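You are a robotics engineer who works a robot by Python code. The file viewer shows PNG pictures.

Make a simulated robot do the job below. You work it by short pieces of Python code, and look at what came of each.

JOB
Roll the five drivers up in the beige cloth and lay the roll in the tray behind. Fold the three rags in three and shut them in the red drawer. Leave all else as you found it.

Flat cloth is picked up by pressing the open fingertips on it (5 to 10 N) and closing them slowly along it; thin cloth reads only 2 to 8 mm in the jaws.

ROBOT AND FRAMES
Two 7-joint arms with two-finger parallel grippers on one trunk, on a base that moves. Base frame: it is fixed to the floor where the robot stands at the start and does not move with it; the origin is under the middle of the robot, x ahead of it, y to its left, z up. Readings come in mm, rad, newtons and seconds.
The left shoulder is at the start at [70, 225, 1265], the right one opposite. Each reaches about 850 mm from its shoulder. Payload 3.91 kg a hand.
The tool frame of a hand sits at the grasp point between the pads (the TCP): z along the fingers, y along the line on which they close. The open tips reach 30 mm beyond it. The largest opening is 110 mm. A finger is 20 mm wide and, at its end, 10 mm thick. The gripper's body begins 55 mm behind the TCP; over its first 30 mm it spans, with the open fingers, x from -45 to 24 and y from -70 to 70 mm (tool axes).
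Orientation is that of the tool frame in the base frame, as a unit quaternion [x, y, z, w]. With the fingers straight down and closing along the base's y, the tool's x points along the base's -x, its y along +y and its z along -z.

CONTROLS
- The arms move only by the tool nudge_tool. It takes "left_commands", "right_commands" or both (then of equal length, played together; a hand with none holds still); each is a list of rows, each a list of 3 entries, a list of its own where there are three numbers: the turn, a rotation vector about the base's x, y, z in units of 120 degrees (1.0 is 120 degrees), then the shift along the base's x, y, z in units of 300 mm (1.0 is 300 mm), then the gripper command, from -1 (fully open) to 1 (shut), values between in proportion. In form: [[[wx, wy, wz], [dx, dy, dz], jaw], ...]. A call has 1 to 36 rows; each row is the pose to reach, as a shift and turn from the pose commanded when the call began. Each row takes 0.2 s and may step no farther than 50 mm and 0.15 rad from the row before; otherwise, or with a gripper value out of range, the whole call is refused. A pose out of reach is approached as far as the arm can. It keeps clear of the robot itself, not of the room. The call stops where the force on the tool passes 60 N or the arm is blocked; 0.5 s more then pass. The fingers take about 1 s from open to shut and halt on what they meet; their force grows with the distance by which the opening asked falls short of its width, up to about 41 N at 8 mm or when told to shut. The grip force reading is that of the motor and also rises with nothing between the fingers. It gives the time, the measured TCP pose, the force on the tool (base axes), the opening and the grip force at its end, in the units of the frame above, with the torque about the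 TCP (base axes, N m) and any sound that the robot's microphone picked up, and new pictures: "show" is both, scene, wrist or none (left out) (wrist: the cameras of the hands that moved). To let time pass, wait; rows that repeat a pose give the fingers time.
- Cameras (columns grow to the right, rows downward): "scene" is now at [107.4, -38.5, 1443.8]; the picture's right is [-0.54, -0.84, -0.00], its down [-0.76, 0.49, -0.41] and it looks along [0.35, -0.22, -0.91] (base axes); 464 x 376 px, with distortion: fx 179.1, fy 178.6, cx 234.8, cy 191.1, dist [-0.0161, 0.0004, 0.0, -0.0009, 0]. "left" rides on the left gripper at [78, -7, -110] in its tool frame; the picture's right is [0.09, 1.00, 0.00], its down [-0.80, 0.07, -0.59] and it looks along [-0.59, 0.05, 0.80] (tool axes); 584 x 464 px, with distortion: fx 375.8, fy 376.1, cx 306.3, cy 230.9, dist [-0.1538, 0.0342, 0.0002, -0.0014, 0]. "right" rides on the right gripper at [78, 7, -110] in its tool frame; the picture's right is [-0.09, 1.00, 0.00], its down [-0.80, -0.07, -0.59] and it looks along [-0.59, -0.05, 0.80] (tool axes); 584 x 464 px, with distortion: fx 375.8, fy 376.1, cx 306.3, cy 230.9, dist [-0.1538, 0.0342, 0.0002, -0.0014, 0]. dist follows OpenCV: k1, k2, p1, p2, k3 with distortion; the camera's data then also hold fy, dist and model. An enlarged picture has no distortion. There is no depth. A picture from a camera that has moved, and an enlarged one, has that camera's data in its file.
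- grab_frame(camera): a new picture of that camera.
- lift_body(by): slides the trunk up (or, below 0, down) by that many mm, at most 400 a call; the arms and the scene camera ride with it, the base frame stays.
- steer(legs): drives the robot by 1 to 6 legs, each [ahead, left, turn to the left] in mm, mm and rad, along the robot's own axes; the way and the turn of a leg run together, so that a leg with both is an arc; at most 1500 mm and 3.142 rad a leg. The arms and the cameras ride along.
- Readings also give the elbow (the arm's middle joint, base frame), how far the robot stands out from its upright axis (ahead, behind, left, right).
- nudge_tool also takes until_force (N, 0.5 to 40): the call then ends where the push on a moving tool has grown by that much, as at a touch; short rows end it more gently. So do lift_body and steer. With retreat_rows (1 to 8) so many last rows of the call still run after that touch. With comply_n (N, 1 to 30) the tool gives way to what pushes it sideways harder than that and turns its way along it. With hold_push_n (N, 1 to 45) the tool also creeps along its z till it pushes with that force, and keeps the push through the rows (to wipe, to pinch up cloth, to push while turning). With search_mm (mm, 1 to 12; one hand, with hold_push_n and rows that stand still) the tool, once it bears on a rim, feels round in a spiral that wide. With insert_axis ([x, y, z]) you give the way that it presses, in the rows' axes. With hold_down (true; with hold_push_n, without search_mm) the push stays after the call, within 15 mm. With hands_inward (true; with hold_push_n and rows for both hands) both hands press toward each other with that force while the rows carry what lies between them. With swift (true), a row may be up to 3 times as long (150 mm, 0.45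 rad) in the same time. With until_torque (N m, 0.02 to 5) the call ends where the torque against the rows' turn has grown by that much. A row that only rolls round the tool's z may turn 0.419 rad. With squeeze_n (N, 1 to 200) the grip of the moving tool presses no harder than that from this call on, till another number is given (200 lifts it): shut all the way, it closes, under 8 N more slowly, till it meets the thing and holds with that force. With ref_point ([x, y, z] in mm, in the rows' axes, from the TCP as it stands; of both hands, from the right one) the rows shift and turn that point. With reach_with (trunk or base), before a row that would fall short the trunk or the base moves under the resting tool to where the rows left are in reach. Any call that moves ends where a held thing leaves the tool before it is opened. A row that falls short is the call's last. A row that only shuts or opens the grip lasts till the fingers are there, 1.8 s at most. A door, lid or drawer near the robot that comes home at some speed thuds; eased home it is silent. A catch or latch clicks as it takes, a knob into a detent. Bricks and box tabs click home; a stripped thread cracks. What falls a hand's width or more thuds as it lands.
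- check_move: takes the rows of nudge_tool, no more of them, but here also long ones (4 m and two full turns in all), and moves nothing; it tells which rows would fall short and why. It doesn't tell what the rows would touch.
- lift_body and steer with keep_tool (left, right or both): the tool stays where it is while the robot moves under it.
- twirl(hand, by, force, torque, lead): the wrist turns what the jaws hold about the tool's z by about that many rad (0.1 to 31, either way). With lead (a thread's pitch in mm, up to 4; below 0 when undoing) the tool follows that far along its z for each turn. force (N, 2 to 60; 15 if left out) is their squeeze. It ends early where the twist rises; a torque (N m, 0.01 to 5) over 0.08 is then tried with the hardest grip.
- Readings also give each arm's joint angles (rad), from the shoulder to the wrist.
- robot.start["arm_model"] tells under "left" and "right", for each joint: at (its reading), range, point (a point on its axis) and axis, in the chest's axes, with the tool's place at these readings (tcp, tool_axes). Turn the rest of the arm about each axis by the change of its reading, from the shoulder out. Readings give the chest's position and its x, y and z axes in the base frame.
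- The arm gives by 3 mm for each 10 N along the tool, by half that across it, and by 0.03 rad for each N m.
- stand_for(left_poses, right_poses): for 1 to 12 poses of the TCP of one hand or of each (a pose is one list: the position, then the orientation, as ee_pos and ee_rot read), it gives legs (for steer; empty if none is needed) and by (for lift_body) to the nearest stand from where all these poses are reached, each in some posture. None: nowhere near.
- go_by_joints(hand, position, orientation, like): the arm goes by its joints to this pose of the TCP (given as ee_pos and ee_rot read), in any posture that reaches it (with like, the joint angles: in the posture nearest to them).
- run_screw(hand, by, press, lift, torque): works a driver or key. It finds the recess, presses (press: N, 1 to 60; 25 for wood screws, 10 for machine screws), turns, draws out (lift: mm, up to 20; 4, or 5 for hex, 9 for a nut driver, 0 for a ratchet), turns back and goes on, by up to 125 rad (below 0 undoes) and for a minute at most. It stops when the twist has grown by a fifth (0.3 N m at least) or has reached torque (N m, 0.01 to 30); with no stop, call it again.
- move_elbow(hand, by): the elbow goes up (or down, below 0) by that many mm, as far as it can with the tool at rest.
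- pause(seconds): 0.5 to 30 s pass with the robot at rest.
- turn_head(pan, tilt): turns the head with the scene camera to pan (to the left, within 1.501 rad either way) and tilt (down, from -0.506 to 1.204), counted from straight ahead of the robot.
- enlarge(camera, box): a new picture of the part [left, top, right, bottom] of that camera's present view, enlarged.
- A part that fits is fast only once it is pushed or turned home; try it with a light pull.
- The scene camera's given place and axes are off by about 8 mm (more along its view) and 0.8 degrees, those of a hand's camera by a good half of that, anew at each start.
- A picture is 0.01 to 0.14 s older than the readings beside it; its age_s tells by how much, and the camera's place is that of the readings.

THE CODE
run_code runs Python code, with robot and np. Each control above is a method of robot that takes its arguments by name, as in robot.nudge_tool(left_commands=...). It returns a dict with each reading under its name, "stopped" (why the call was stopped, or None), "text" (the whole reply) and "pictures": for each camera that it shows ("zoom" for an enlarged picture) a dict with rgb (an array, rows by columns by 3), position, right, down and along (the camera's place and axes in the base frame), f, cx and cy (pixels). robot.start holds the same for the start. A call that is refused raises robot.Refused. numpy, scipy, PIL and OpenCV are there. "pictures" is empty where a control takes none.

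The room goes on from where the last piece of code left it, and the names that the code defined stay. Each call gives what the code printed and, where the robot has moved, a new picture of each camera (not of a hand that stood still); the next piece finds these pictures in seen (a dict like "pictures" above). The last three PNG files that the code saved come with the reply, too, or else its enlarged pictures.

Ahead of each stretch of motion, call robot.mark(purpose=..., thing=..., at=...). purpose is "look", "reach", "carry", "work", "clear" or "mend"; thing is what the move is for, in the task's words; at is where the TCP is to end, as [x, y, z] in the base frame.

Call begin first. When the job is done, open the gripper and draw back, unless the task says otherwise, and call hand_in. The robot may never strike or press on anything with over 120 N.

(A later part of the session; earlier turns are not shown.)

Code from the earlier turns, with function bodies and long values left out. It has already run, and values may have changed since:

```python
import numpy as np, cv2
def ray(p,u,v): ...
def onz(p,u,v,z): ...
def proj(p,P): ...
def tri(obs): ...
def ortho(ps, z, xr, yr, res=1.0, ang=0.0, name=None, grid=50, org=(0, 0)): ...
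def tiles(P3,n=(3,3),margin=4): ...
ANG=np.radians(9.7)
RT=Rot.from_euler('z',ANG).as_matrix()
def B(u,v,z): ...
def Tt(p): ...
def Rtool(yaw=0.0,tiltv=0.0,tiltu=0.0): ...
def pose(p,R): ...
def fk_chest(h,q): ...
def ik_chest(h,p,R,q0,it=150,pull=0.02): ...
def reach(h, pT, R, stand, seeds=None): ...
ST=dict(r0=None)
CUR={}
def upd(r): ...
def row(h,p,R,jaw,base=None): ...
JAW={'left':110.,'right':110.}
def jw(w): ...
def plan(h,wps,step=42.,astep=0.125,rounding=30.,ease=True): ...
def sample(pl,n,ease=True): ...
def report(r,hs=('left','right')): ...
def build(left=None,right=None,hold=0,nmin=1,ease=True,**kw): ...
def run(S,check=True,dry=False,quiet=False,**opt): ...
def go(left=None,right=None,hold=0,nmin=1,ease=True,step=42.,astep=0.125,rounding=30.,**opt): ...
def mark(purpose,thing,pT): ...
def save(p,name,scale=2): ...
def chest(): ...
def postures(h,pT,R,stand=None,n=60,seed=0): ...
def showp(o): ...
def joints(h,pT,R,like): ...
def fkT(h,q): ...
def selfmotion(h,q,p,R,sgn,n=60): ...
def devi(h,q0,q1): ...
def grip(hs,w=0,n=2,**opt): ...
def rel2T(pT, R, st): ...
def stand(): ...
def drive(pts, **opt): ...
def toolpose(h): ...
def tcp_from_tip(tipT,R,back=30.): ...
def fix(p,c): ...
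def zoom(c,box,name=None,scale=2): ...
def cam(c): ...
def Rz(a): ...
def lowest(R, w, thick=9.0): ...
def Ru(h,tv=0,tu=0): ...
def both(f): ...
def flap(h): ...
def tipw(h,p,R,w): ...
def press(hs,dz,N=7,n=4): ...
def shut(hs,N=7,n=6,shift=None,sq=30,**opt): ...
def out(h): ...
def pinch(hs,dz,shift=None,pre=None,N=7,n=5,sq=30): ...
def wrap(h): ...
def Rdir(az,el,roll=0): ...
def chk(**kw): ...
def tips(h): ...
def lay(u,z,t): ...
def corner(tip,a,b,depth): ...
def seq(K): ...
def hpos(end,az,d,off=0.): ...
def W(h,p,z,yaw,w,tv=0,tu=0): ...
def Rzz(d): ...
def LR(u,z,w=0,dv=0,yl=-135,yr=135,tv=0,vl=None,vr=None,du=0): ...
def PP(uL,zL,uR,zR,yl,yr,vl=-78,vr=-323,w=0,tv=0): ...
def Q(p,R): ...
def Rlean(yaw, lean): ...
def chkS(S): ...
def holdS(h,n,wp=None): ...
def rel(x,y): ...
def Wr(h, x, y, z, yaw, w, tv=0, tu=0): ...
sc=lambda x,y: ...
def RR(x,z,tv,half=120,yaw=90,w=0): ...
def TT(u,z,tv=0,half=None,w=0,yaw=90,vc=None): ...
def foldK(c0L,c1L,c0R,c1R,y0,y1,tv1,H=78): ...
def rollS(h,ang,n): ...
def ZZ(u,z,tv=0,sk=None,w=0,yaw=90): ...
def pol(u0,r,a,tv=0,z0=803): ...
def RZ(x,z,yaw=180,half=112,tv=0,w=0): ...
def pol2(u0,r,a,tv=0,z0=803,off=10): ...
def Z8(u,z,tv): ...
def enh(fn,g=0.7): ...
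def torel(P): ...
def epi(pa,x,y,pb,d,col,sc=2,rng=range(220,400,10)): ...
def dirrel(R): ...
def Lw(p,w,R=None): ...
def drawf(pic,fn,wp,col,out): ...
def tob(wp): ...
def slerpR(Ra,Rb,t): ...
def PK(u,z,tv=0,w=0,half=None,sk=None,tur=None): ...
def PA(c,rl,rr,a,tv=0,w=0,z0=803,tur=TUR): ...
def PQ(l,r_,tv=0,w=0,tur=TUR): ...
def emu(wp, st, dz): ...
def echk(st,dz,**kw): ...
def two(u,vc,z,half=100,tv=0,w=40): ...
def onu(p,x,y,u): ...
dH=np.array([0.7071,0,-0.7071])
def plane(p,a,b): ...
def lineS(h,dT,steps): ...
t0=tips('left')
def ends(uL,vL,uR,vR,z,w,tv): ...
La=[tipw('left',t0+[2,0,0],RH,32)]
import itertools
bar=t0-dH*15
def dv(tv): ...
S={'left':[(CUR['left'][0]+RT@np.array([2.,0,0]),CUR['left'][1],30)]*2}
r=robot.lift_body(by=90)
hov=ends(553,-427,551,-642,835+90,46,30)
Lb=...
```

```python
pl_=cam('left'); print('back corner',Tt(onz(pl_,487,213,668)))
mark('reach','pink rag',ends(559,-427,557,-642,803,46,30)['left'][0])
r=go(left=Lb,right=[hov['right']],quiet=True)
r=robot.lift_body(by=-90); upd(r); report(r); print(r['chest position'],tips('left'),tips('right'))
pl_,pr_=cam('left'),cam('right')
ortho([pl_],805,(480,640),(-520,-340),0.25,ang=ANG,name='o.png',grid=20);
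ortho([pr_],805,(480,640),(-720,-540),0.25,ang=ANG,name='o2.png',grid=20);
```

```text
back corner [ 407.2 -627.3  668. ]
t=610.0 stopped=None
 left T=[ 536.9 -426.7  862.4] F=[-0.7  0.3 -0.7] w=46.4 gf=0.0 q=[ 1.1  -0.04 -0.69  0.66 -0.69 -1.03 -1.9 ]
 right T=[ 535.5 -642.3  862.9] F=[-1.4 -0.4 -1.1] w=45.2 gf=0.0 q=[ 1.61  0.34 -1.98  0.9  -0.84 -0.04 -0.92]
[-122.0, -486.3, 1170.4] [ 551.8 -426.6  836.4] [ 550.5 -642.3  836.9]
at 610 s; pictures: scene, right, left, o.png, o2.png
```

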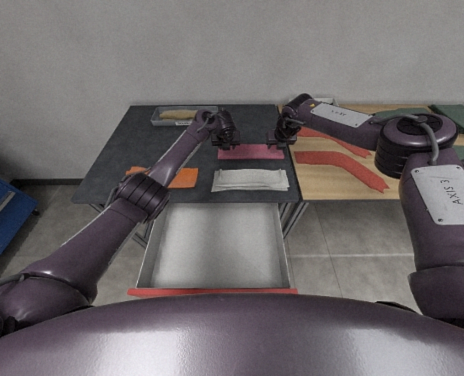

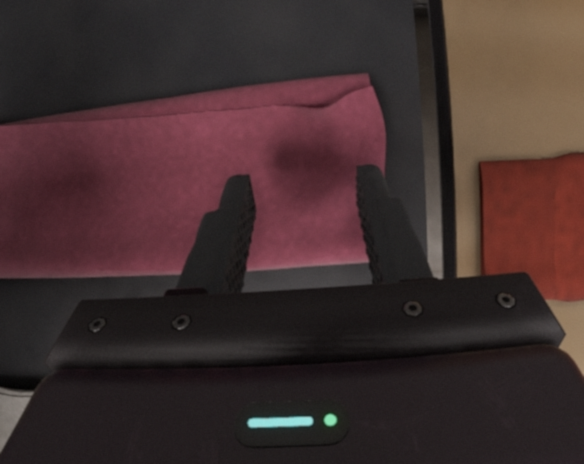

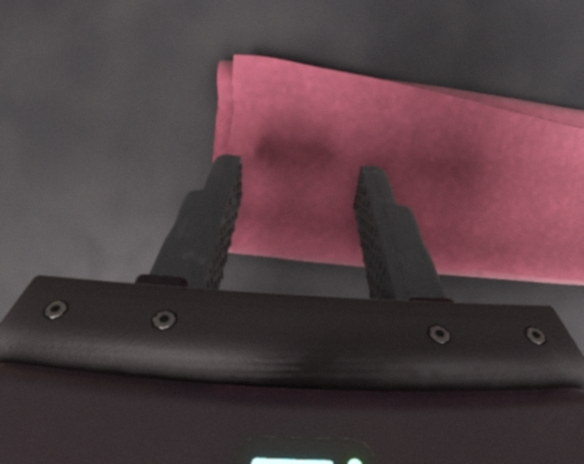

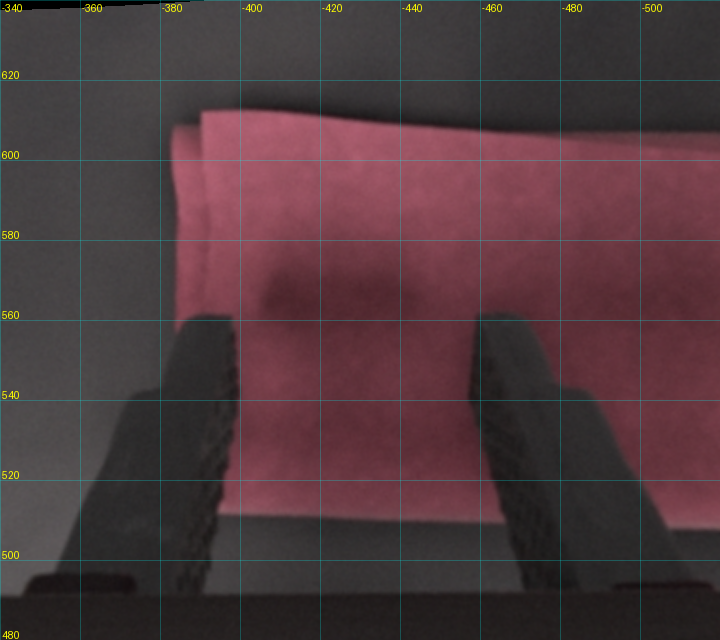

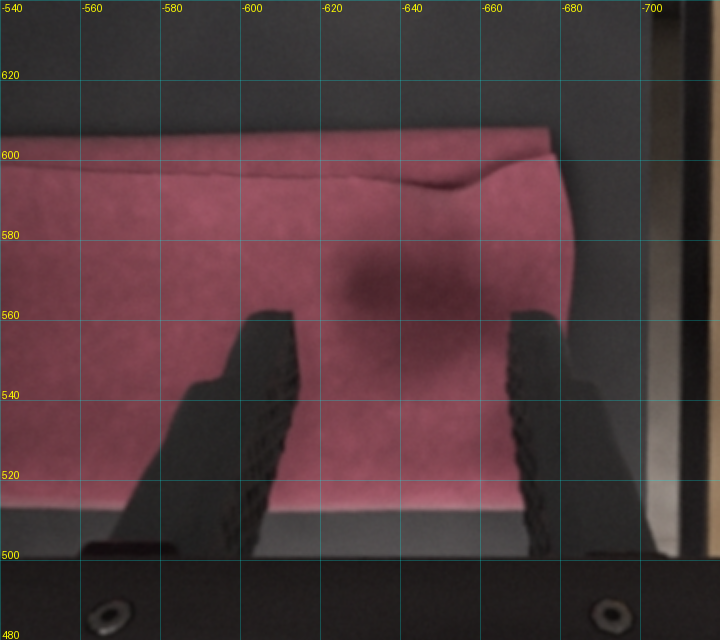

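```python
print(Tt(ST['last']['left_elbow']),Tt(ST['last']['right_elbow']))
k=ends(562,-426,562,-641,817,46,30)
print(chk(**seq([k,ends(564,-444,564,-623,806,0,30)])))
mark('reach','pink rag',k['left'][0])
r=go(**seq([k]),step=15,quiet=True)
mark('work','pink rag',ends(564,-444,564,-623,808,0,30)['left'][0])
r=pinch(['left','right'],dz=6,shift={'left':(0,-18,0),'right':(0,18,0)},N=6,n=6,sq=30)
print(tips('left'),tips('right'))
zl=zoom('left',[130,20,470,290],'zl.png',scale=2); enh('zl.png',0.8)
zr=zoom('right',[130,20,470,290],'zr.png',scale=2); enh('zr.png',0.8)
zs=zoom('scene',[200,120,310,180],'zs.png',scale=2)
```

```text
[ 134.9 -255.4 1049. ] [ 151.4 -764.4 1173. ]
ok n=2
t=615.0 stopped=None
 left T=[ 551.1 -445.2  833.8] F=[0.6 1.3 5.5] w=3.2 gf=26.9 q=[ 1.19 -0.17 -0.74  0.34 -0.51 -0.88 -2.04]
 right T=[ 550.7 -623.1  833.4] F=[-0.8  0.7  3.6] w=2.0 gf=31.7 q=[ 1.52  0.21 -2.    0.7  -0.79 -0.01 -0.95]
  | left joints allow a turn about the tool's z of: [1.047, -2.094]
  | right joints allow a turn about the tool's z of: [6.283, -2.443]
[ 566.2 -445.1  807.9] [ 565.9 -623.1  807.5]
at 615 s; pictures: scene, right, left, zl.png, zr.png, zs.png
```

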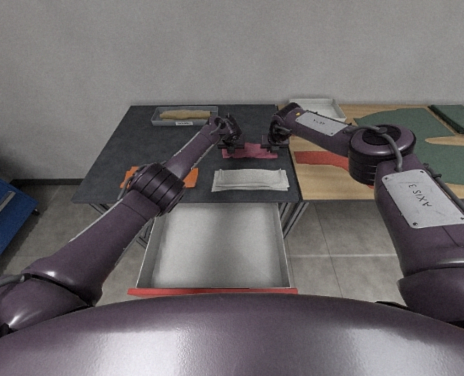

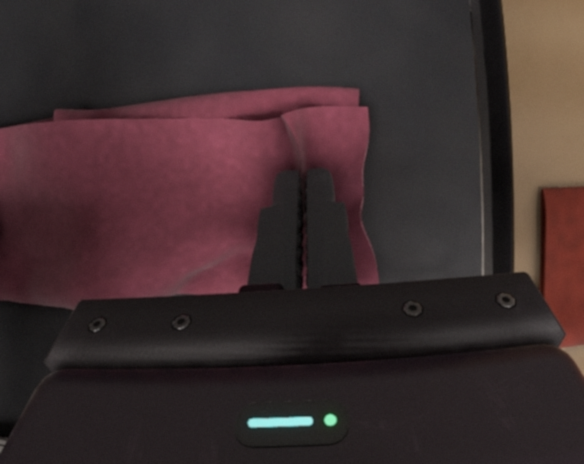

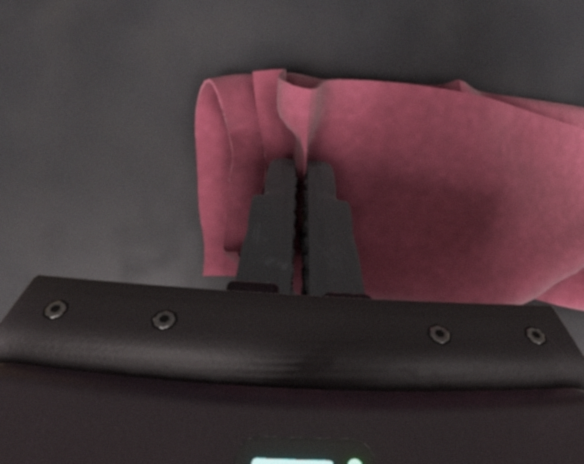

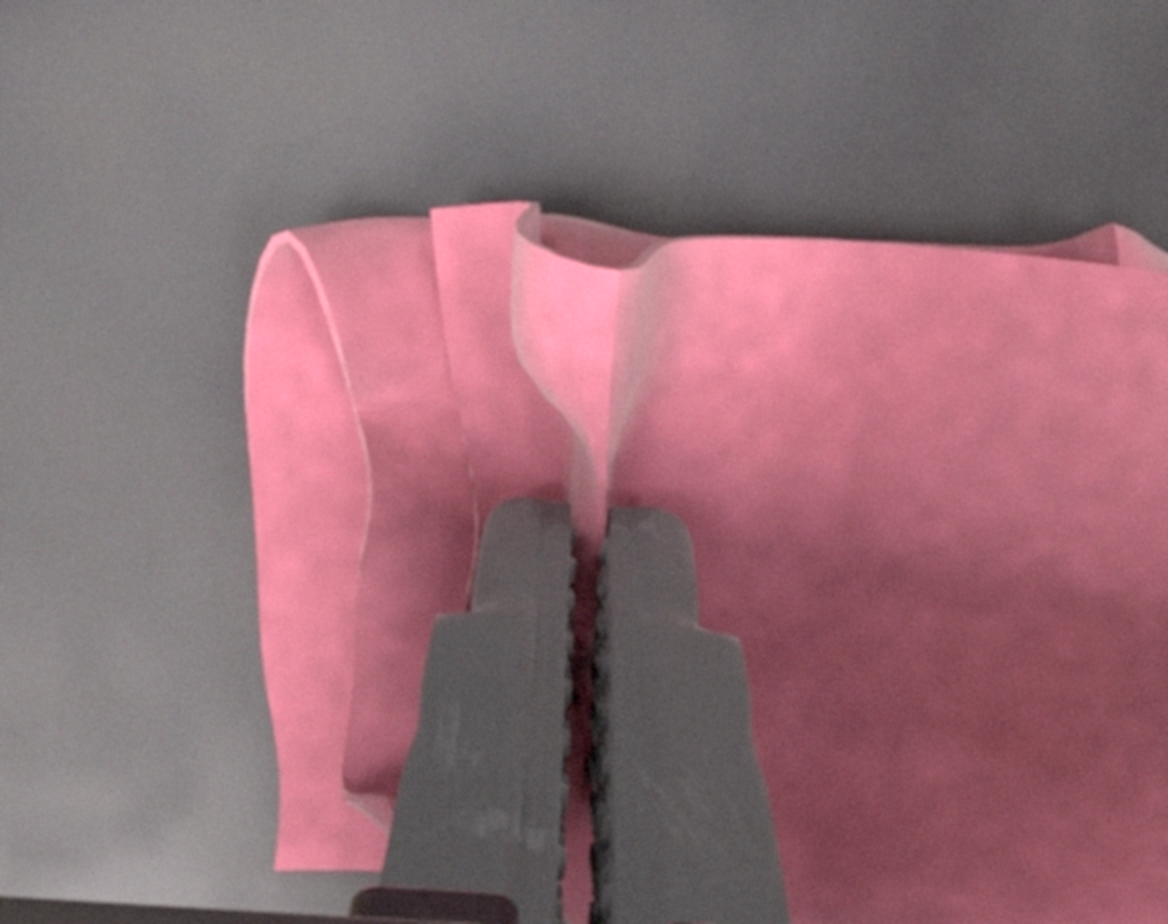

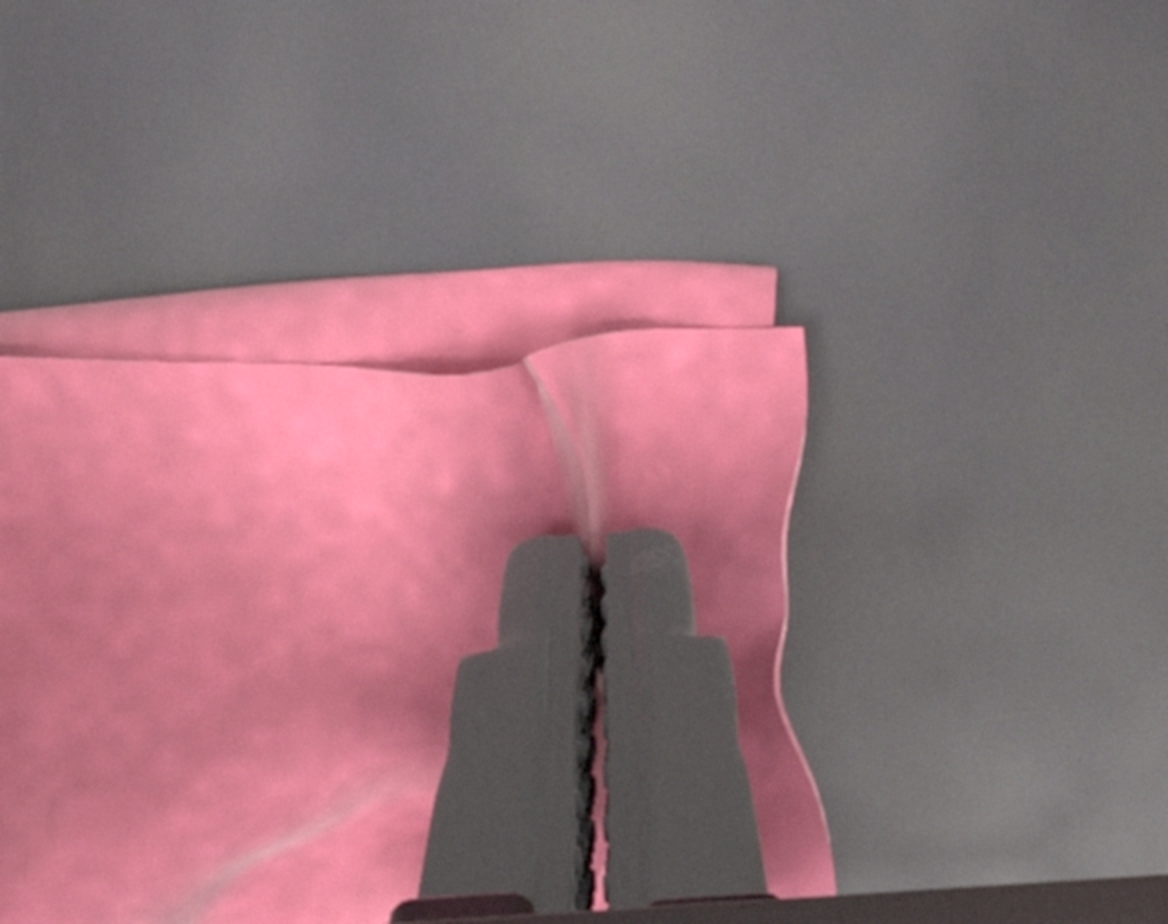

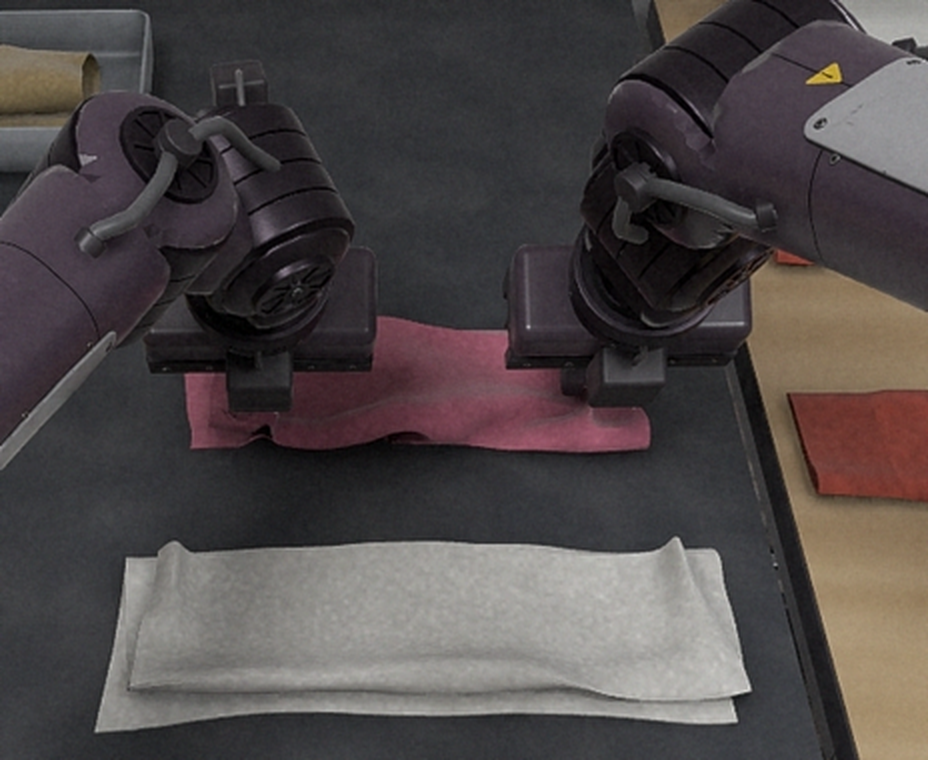

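```python
def unpinch(hs,w1,shift,N=5,n=6):
    S={}
    for h in hs:
        p,R=CUR[h]; d=RT@np.array(shift[h],float)
        S[h]=[(p,R,0)]+[(p+d*min(k/n,1),R,w1*min(k/n,1)) for k in range(1,n+2)]
    return run(S,check=False,hold_push_n=N)
mark('mend','pink rag',ends(564,-422,564,-645,808,0,30)['left'][0])
r=unpinch(['left','right'],46,{'left':(0,23,0),'right':(0,-21,0)},N=5,n=7)
print(tips('left'),tips('right'))
zl=zoom('left',[130,20,470,290],'zl.png',scale=2); enh('zl.png',0.8)
zr=zoom('right',[130,20,470,290],'zr.png',scale=2); enh('zr.png',0.8)
zs=zoom('scene',[200,120,310,180],'zs.png',scale=2)
```

```text
t=617.1 stopped=None
 left T=[ 551.3 -424.8  834.1] F=[ 0.9 -4.8  5.9] w=46.0 gf=0.0 q=[ 1.16 -0.1  -0.74  0.42 -0.57 -0.88 -2.  ]
 right T=[ 550.8 -641.4  833.4] F=[-1.1  4.2  4.6] w=45.2 gf=0.1 q=[ 1.52  0.25 -2.    0.72 -0.78 -0.   -0.97]
  | left joints allow a turn about the tool's z of: [1.222, -2.443]
  | right joints allow a turn about the tool's z of: [6.283, -2.443]
[ 566.4 -424.9  808.2] [ 566.1 -641.3  807.6]
at 617 s; pictures: scene, right, left, zl.png, zr.png, zs.png
```

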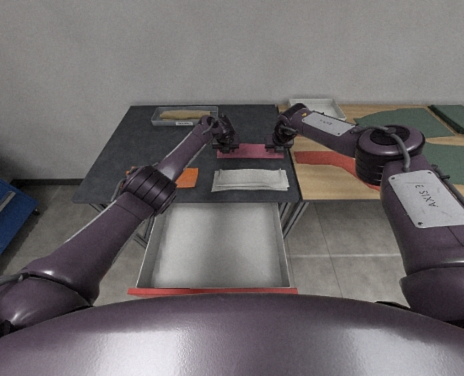

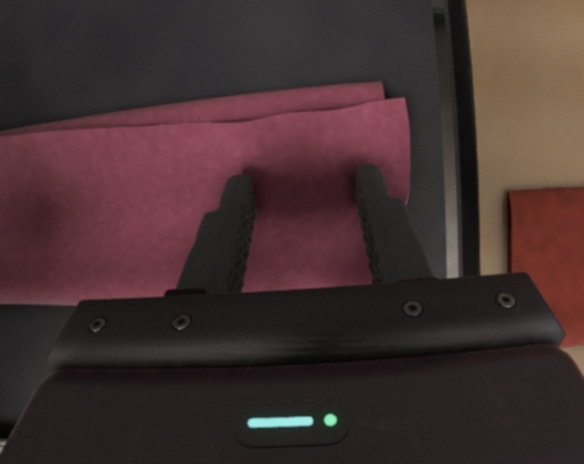

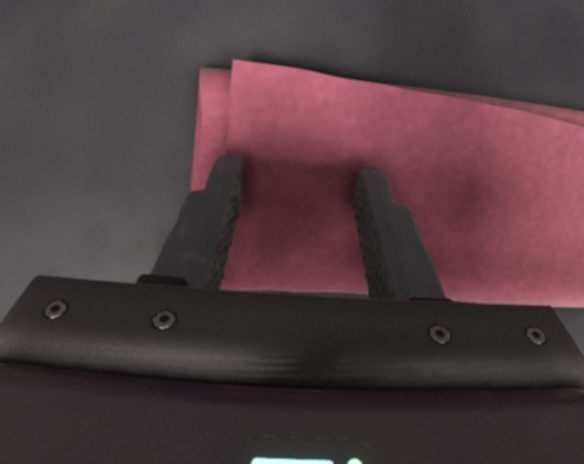

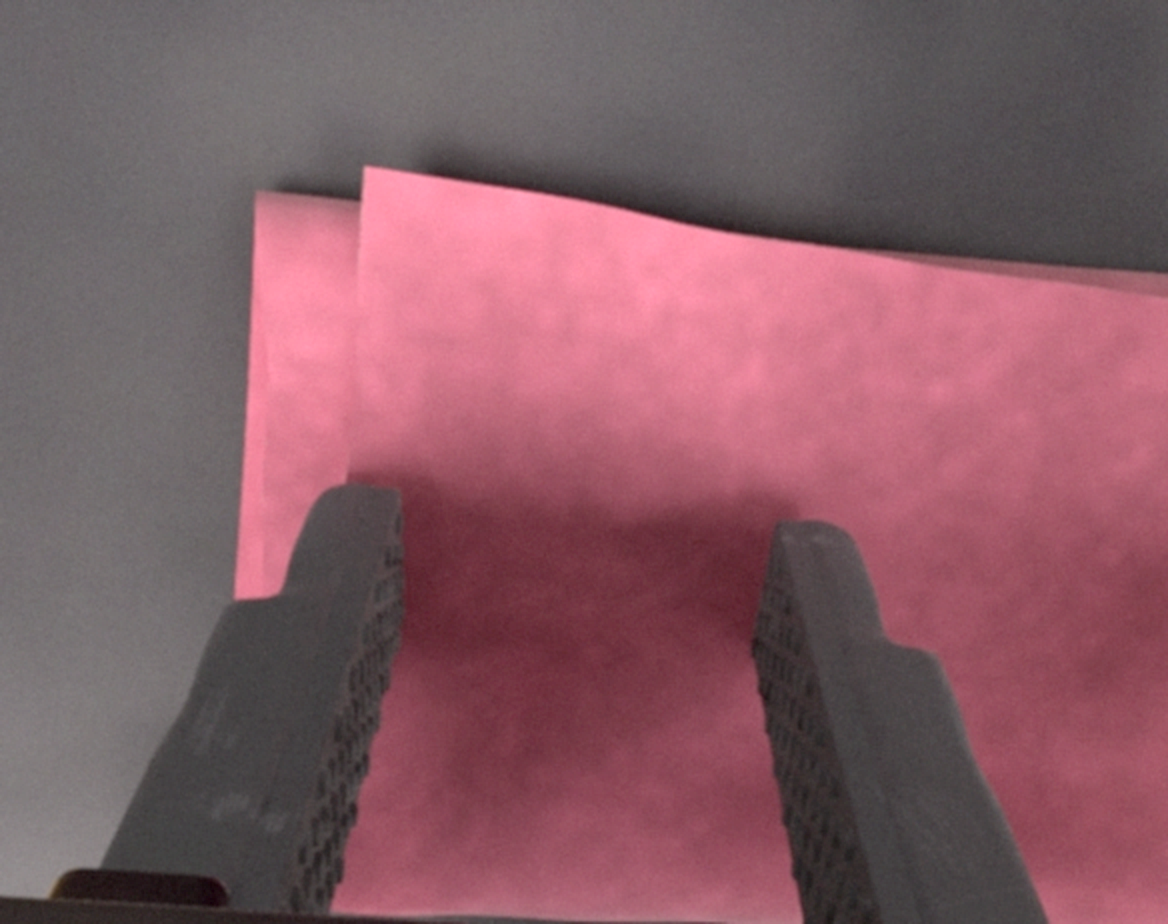

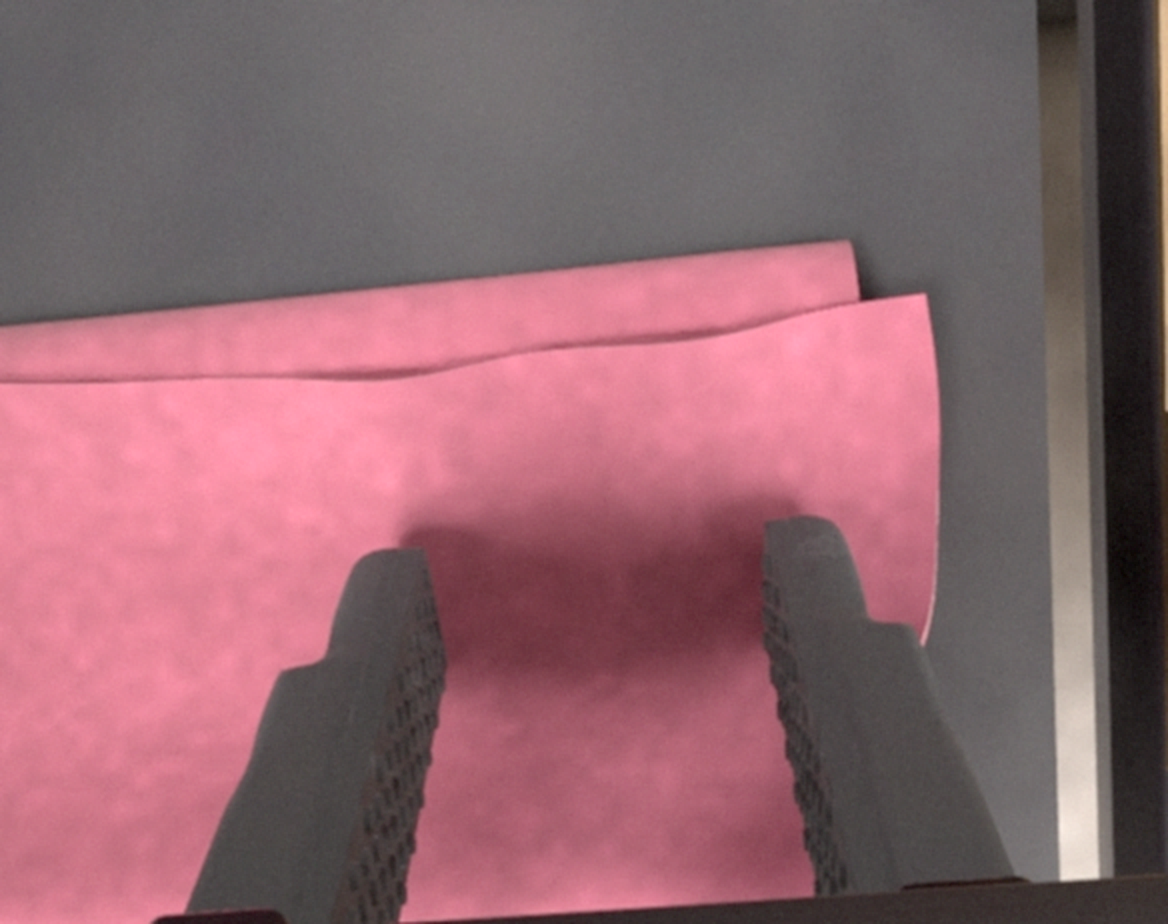

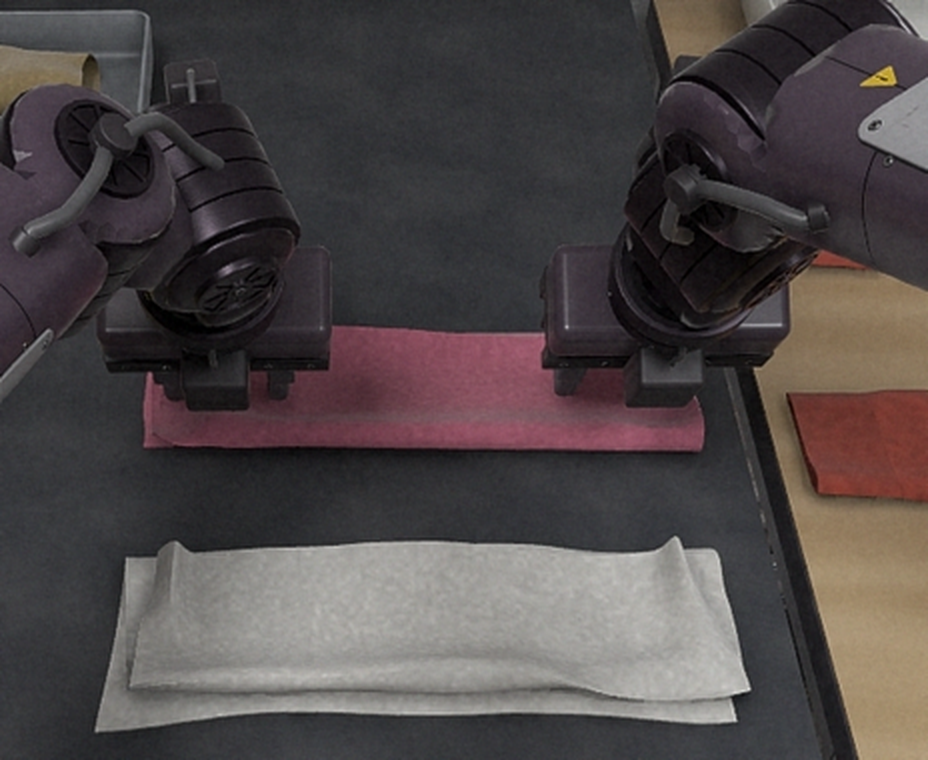

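```python
def slide(d,N=6,step=9,hs=('left','right'),extra=None,**opt):
    d=np.array(d,float); n=int(np.ceil(np.linalg.norm(d)/step))+1
    s=np.arange(1,n+1)/n; s=np.where(n>3,s-0.5*np.sin(2*np.pi*s)/(2*np.pi),s)
    S={}
    for h in hs:
        p,R=CUR[h]; e=np.zeros(3) if extra is None else np.array(extra[h],float)
        S[h]=[(p+RT@(d*x+e),R,JAW[h]) for x in s]
    t=chkS(S)
    if t!='ok': print(t); return None
    return run(S,check=False,hold_push_n=N,**opt)
mark('carry','pink rag',Tt(CUR['left'][0])+[-48,62,0])
r=slide((-48,62,0),extra={'left':(0,-1,0),'right':(0,1,0)})
print(tips('left'),tips('right'))
zl=zoom('left',[130,20,470,290],'zl.png',scale=2); enh('zl.png',0.8)
zr=zoom('right',[130,20,470,290],'zr.png',scale=2); enh('zr.png',0.8)
zs=zoom('scene',[190,130,300,200],'zs.png',scale=2)
```

```text
t=619.5 stopped=None
 left T=[ 507.  -364.5  833.7] F=[ 2.8 -6.8 14.9] w=46.0 gf=0.1 q=[ 0.95  0.18 -0.71  0.95 -0.81 -1.   -1.8 ]
 right T=[ 507.3 -581.   832.8] F=[ 1.2  0.4 13.9] w=45.6 gf=0.1 q=[ 1.54  0.28 -1.95  0.99 -0.83 -0.2  -0.82]
  | left joints allow a turn about the tool's z of: [2.618, -3.316]
  | right joints allow a turn about the tool's z of: [6.283, -2.618]
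[ 522.4 -364.8  807.9] [ 522.9 -581.1  807.2]
at 620 s; pictures: scene, right, left, zl.png, zr.png, zs.png
```

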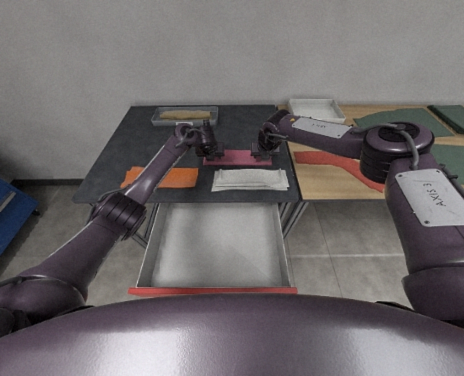

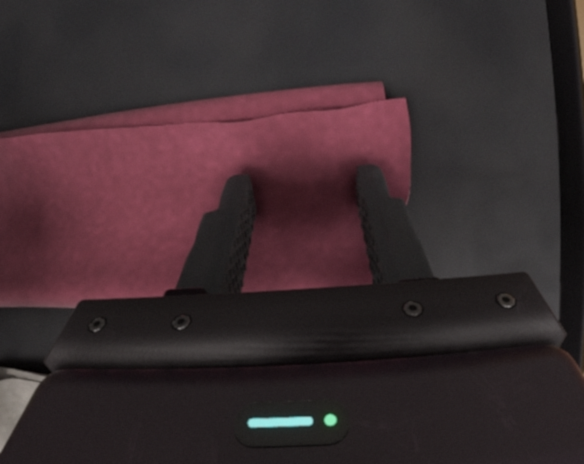

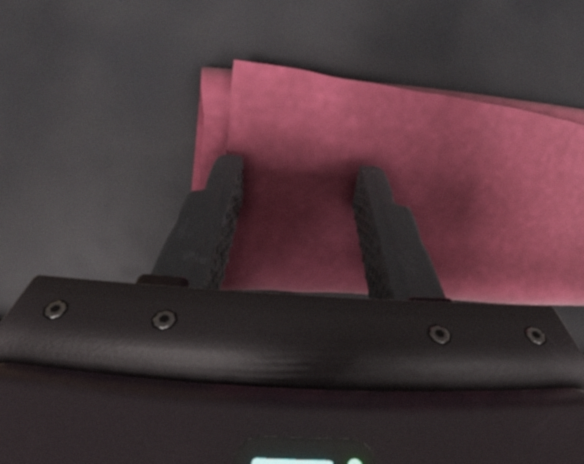

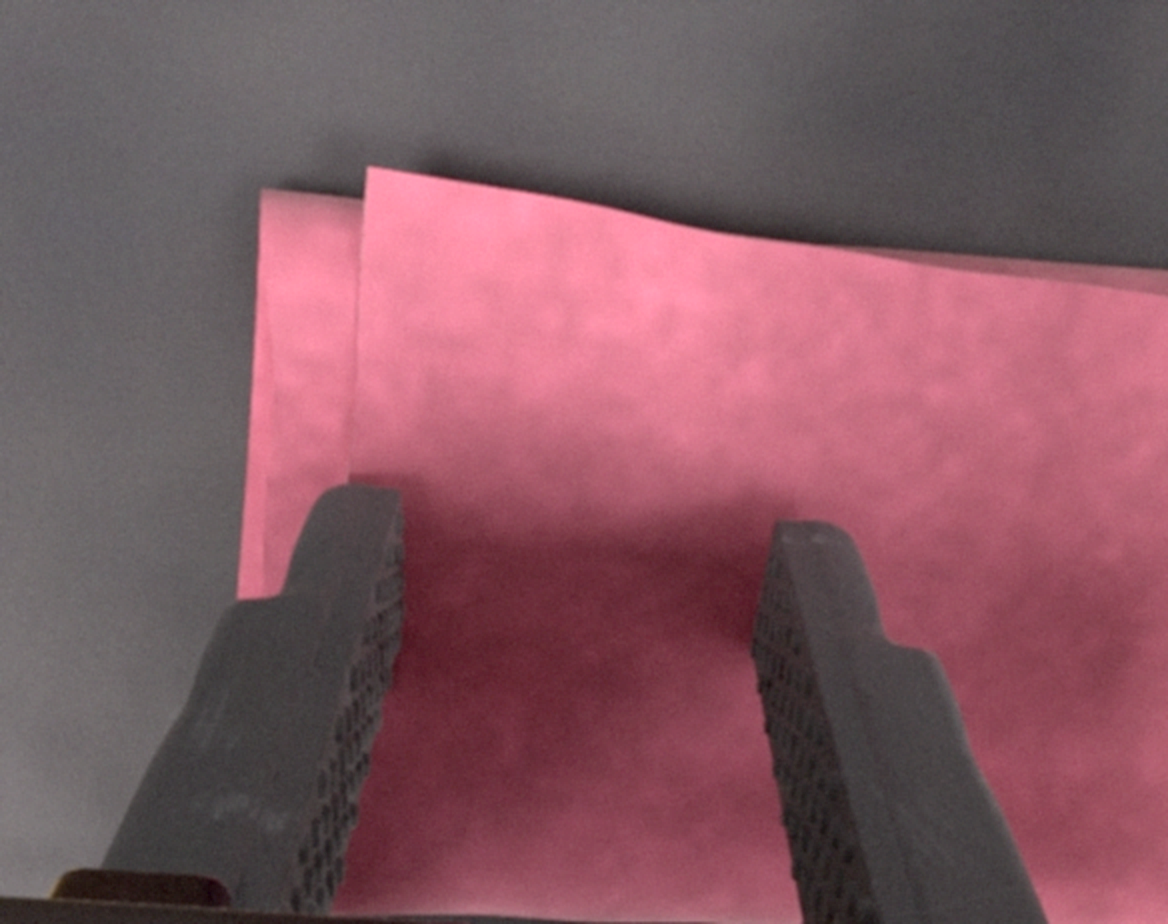

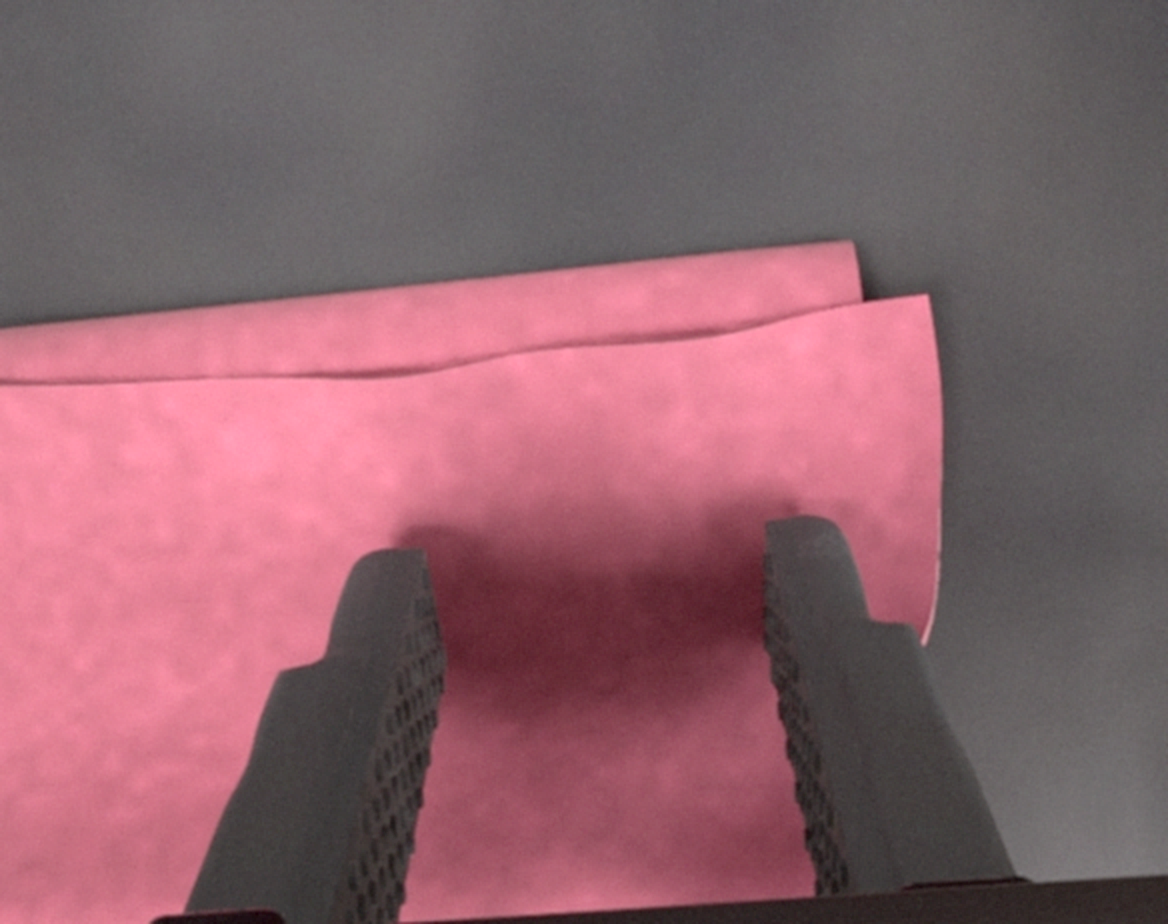

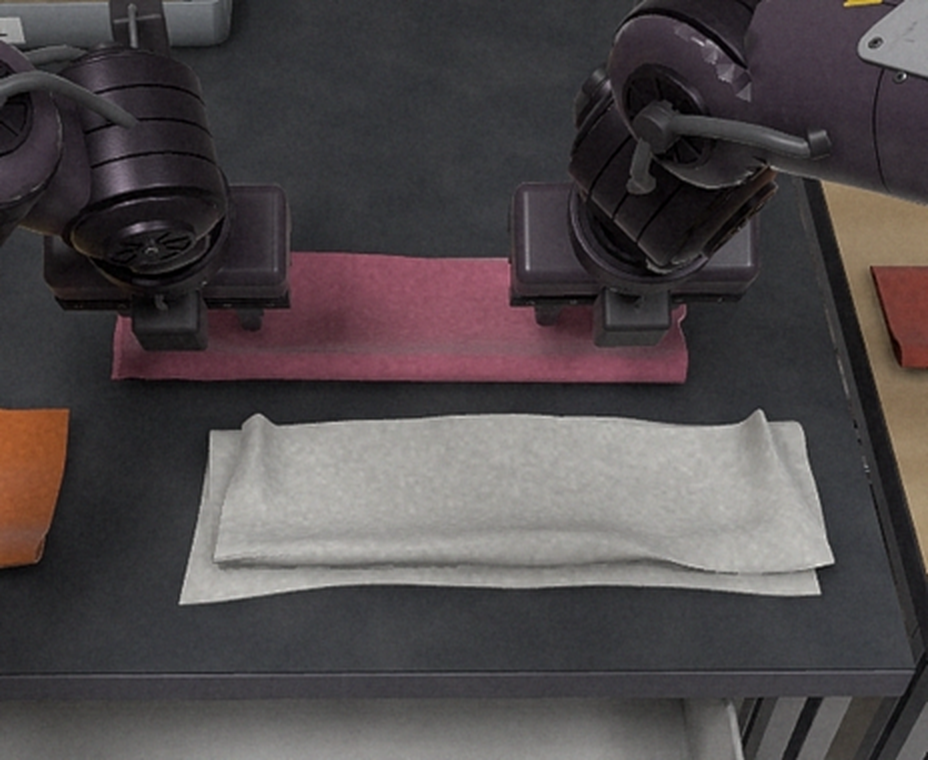

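```python
def EG(u,z,tv,w,vl,vr,du=0): return dict(left=W('left',(u+du,vl),z,-90,w,tv),right=W('right',(u-du,vr),z,90,w,tv))
up=dict(left=W('left',(512,-366),850,-170,30,32),right=W('right',(512,-584),850,170,30,32))
mid=dict(left=W('left',(450,-395),862,-125,10,40),right=W('right',(450,-610),862,125,10,40))
KW=[up,mid,EG(400,822,45,0,-420,-628),EG(400,810,45,0,-420,-628),EG(330,810,45,0,-370,-578),EG(300,835,52,30,-365,-585),EG(245,805,66,64,-362,-588),EG(296,797,68,64,-362,-588),
    EG(240,830,55,0,-340,-566),EG(255,760,40,0,-280,-506),EG(195,690,40,0,-280,-506)]
for i in range(3,len(KW)+1): print(i,chk(**seq(KW[:i])))
```

```text
3 ok n=14
4 ok n=15
5 ok n=17
6 ok n=18
7 ok n=20
8 ok n=21
9 ok n=23
10 ok n=25
11 ok n=27
at 620 s; pictures: scene
```

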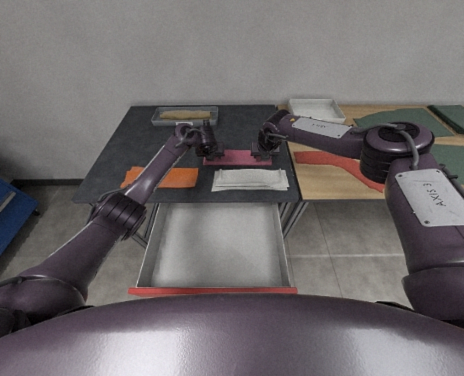

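```python
tl,tr=tips('left'),tips('right')
up0=dict(left=W('left',(tl[0]-3,tl[1]),826,-180,46,30),right=W('right',(tr[0]-3,tr[1]),826,180,46,30))
up=dict(left=W('left',(500,-372),858,-160,34,33),right=W('right',(500,-590),858,160,34,33))
K=[up0,up,mid,EG(400,824,45,0,-422,-626)]
mark('reach','white rag',K[-1]['left'][0])
r=go(**seq(K),rounding=12)
print(Tt(r['left_elbow']),Tt(r['right_elbow']))
zs=zoom('scene',[170,130,310,215],'zs.png',scale=2)
```

```text
t=623.6 stopped=None
 left T=[ 378.9 -417.7  834.5] F=[-0.5 -0.6 -0.2] w=0.0 gf=2.6 q=[ 0.49  0.35 -0.88  1.71 -0.01 -1.25 -0.63]
 right T=[ 378.  -626.   835.9] F=[-0.1  0.5 -0.4] w=0.0 gf=26.4 q=[ 1.25  0.87 -1.64  1.83 -0.61 -0.82  0.53]
  | left joints allow a turn about the tool's z of: [4.712, -2.094]
  | right joints allow a turn about the tool's z of: [4.887, -4.189]
[   8.  -143.4  923. ] [  59.2 -899.8 1102. ]
at 624 s; pictures: scene, right, left, zs.png
```

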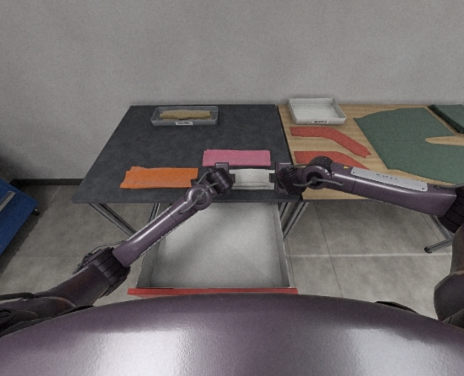

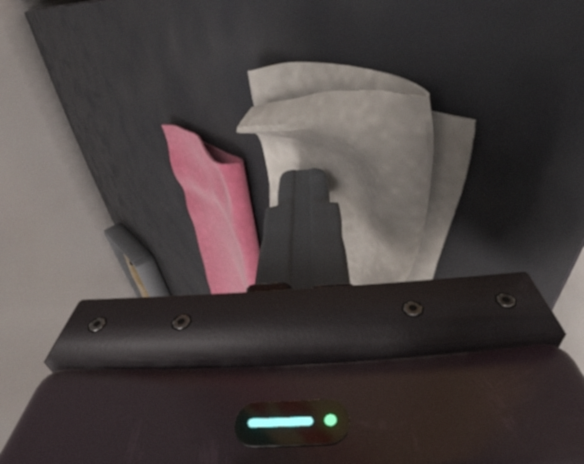

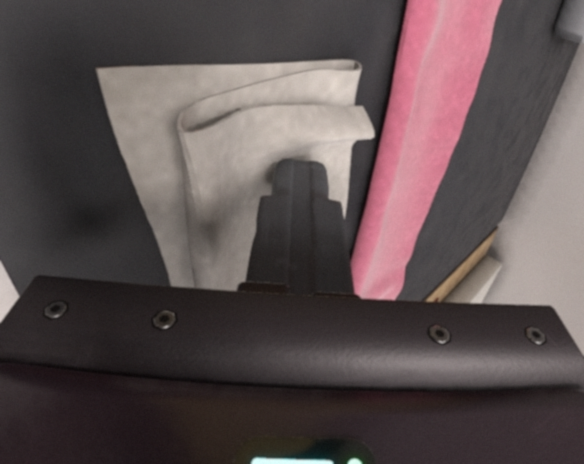

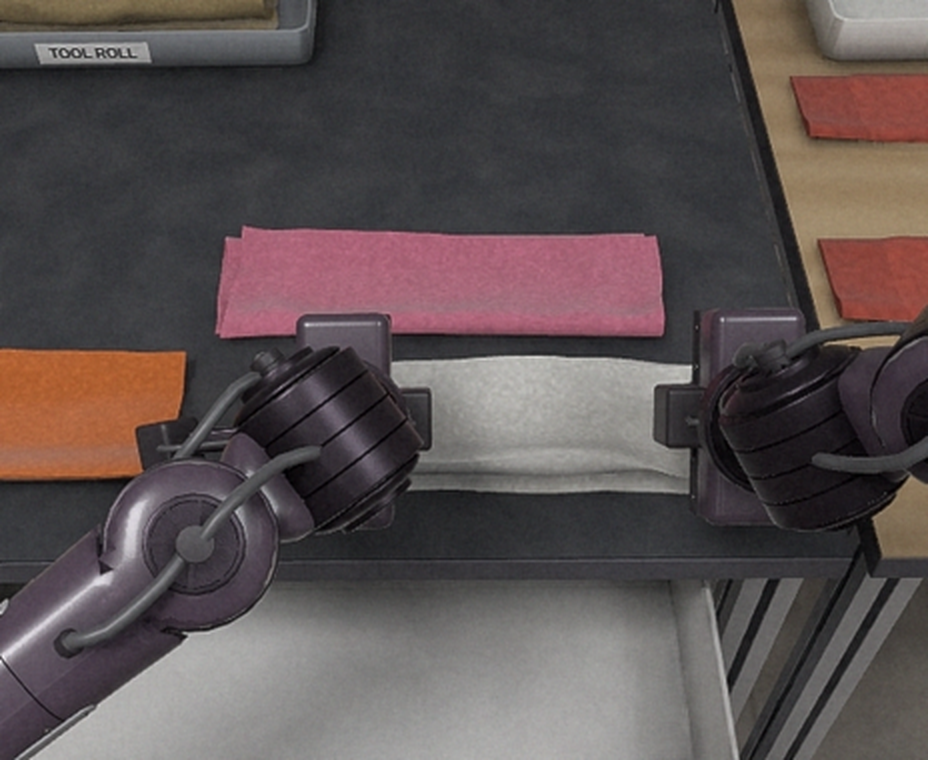

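```python
pl_,pr_=cam('left'),cam('right')
print('L bottom',[np.round(Tt(onz(pl_,x,y,801))) for x,y in[(97,68),(130,160),(168,283)]])
print('L fold2',[np.round(Tt(onz(pl_,x,y,808))) for x,y in[(178,122),(186,200),(194,283)]])
print('R bottom',[np.round(Tt(onz(pr_,x,y,801))) for x,y in[(476,118),(458,200),(433,277)]])
print('R fold2',[np.round(Tt(onz(pr_,x,y,808))) for x,y in[(431,97),(428,200),(417,277)]])
print('edge',np.round(Tt(onz(pl_,0,262,800))),np.round(Tt(onz(pl_,14,290,800))))
print(tips('left'),tips('right'))
ortho([zs],803,(280,600),(-720,-280),0.45,ang=ANG,name='o.png',grid=50);
```

```text
L bottom [array([ 331., -366.,  801.]), array([ 335., -395.,  801.]), array([ 340., -453.,  801.])]
L fold2 [array([ 350., -384.,  808.]), array([ 350., -412.,  808.]), array([ 348., -452.,  808.])]
R bottom [array([ 338., -668.,  801.]), array([ 339., -639.,  801.]), array([ 344., -601.,  801.])]
R fold2 [array([ 349., -674.,  808.]), array([ 347., -640.,  808.]), array([ 347., -604.,  808.])]
edge [ 291. -414.  800.] [ 290. -426.  800.]
[ 400.  -418.2  813.1] [ 399.3 -625.4  814.8]
at 624 s; pictures: o.png
```

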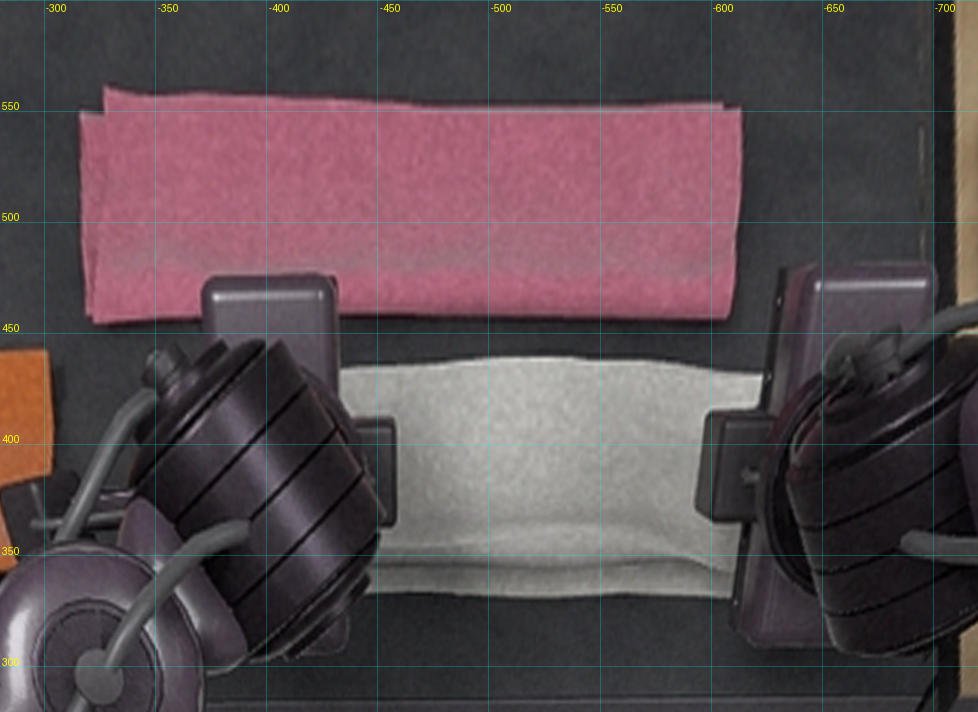

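```python
def pslide(d,dz=4,N=5,step=10,hs=('left','right'),dd=None):
    d=np.array(d,float); n=int(np.ceil(np.linalg.norm(d)/step))+1
    s=np.arange(1,n+1)/n; s=s-0.5*np.sin(2*np.pi*s)/(2*np.pi)
    S={}
    for h in hs:
        p,R=CUR[h]; p=p+[0,0,-dz]; dh=d if dd is None else d+np.array(dd[h],float)
        S[h]=[(p,R,JAW[h])]*3+[(p+RT@(dh*x),R,JAW[h]) for x in s]
    t=chkS(S)
    if t!='ok': print(t); return None
    return run(S,check=False,hold_push_n=N,insert_axis=[0,0,-1])
mark('carry','white rag',Tt(CUR['left'][0])+[-78,48,-4])
r=pslide((-78,48,0))
print(tips('left'),tips('right'),Tt(r['left_elbow']))
zl=zoom('left',[20,10,420,290],'zl.png',scale=2); enh('zl.png',0.9)
zr=zoom('right',[170,10,570,290],'zr.png',scale=2); enh('zr.png',0.9)
zs=zoom('scene',[170,150,310,235],'zs.png',scale=2)
```

```text
t=626.8 stopped=None
 left T=[ 301.2 -369.7  830.5] F=[ 2.4 -3.1  6.7] w=0.0 gf=2.0 q=[ 0.34  0.61 -0.92  2.02  0.06 -1.26 -0.58]
 right T=[ 299.9 -577.5  829.5] F=[0.1 0.6 5.8] w=0.0 gf=26.6 q=[ 1.14  0.83 -1.62  2.03 -0.67 -1.07  0.65]
  | left joints allow a turn about the tool's z of: [4.712, -2.793]
  | right joints allow a turn about the tool's z of: [5.061, -4.538]
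[ 322.4 -370.3  809.3] [ 321.4 -576.9  808.6] [-42.9 -72.8 934. ]
at 627 s; pictures: scene, right, left, zl.png, zr.png, zs.png
```

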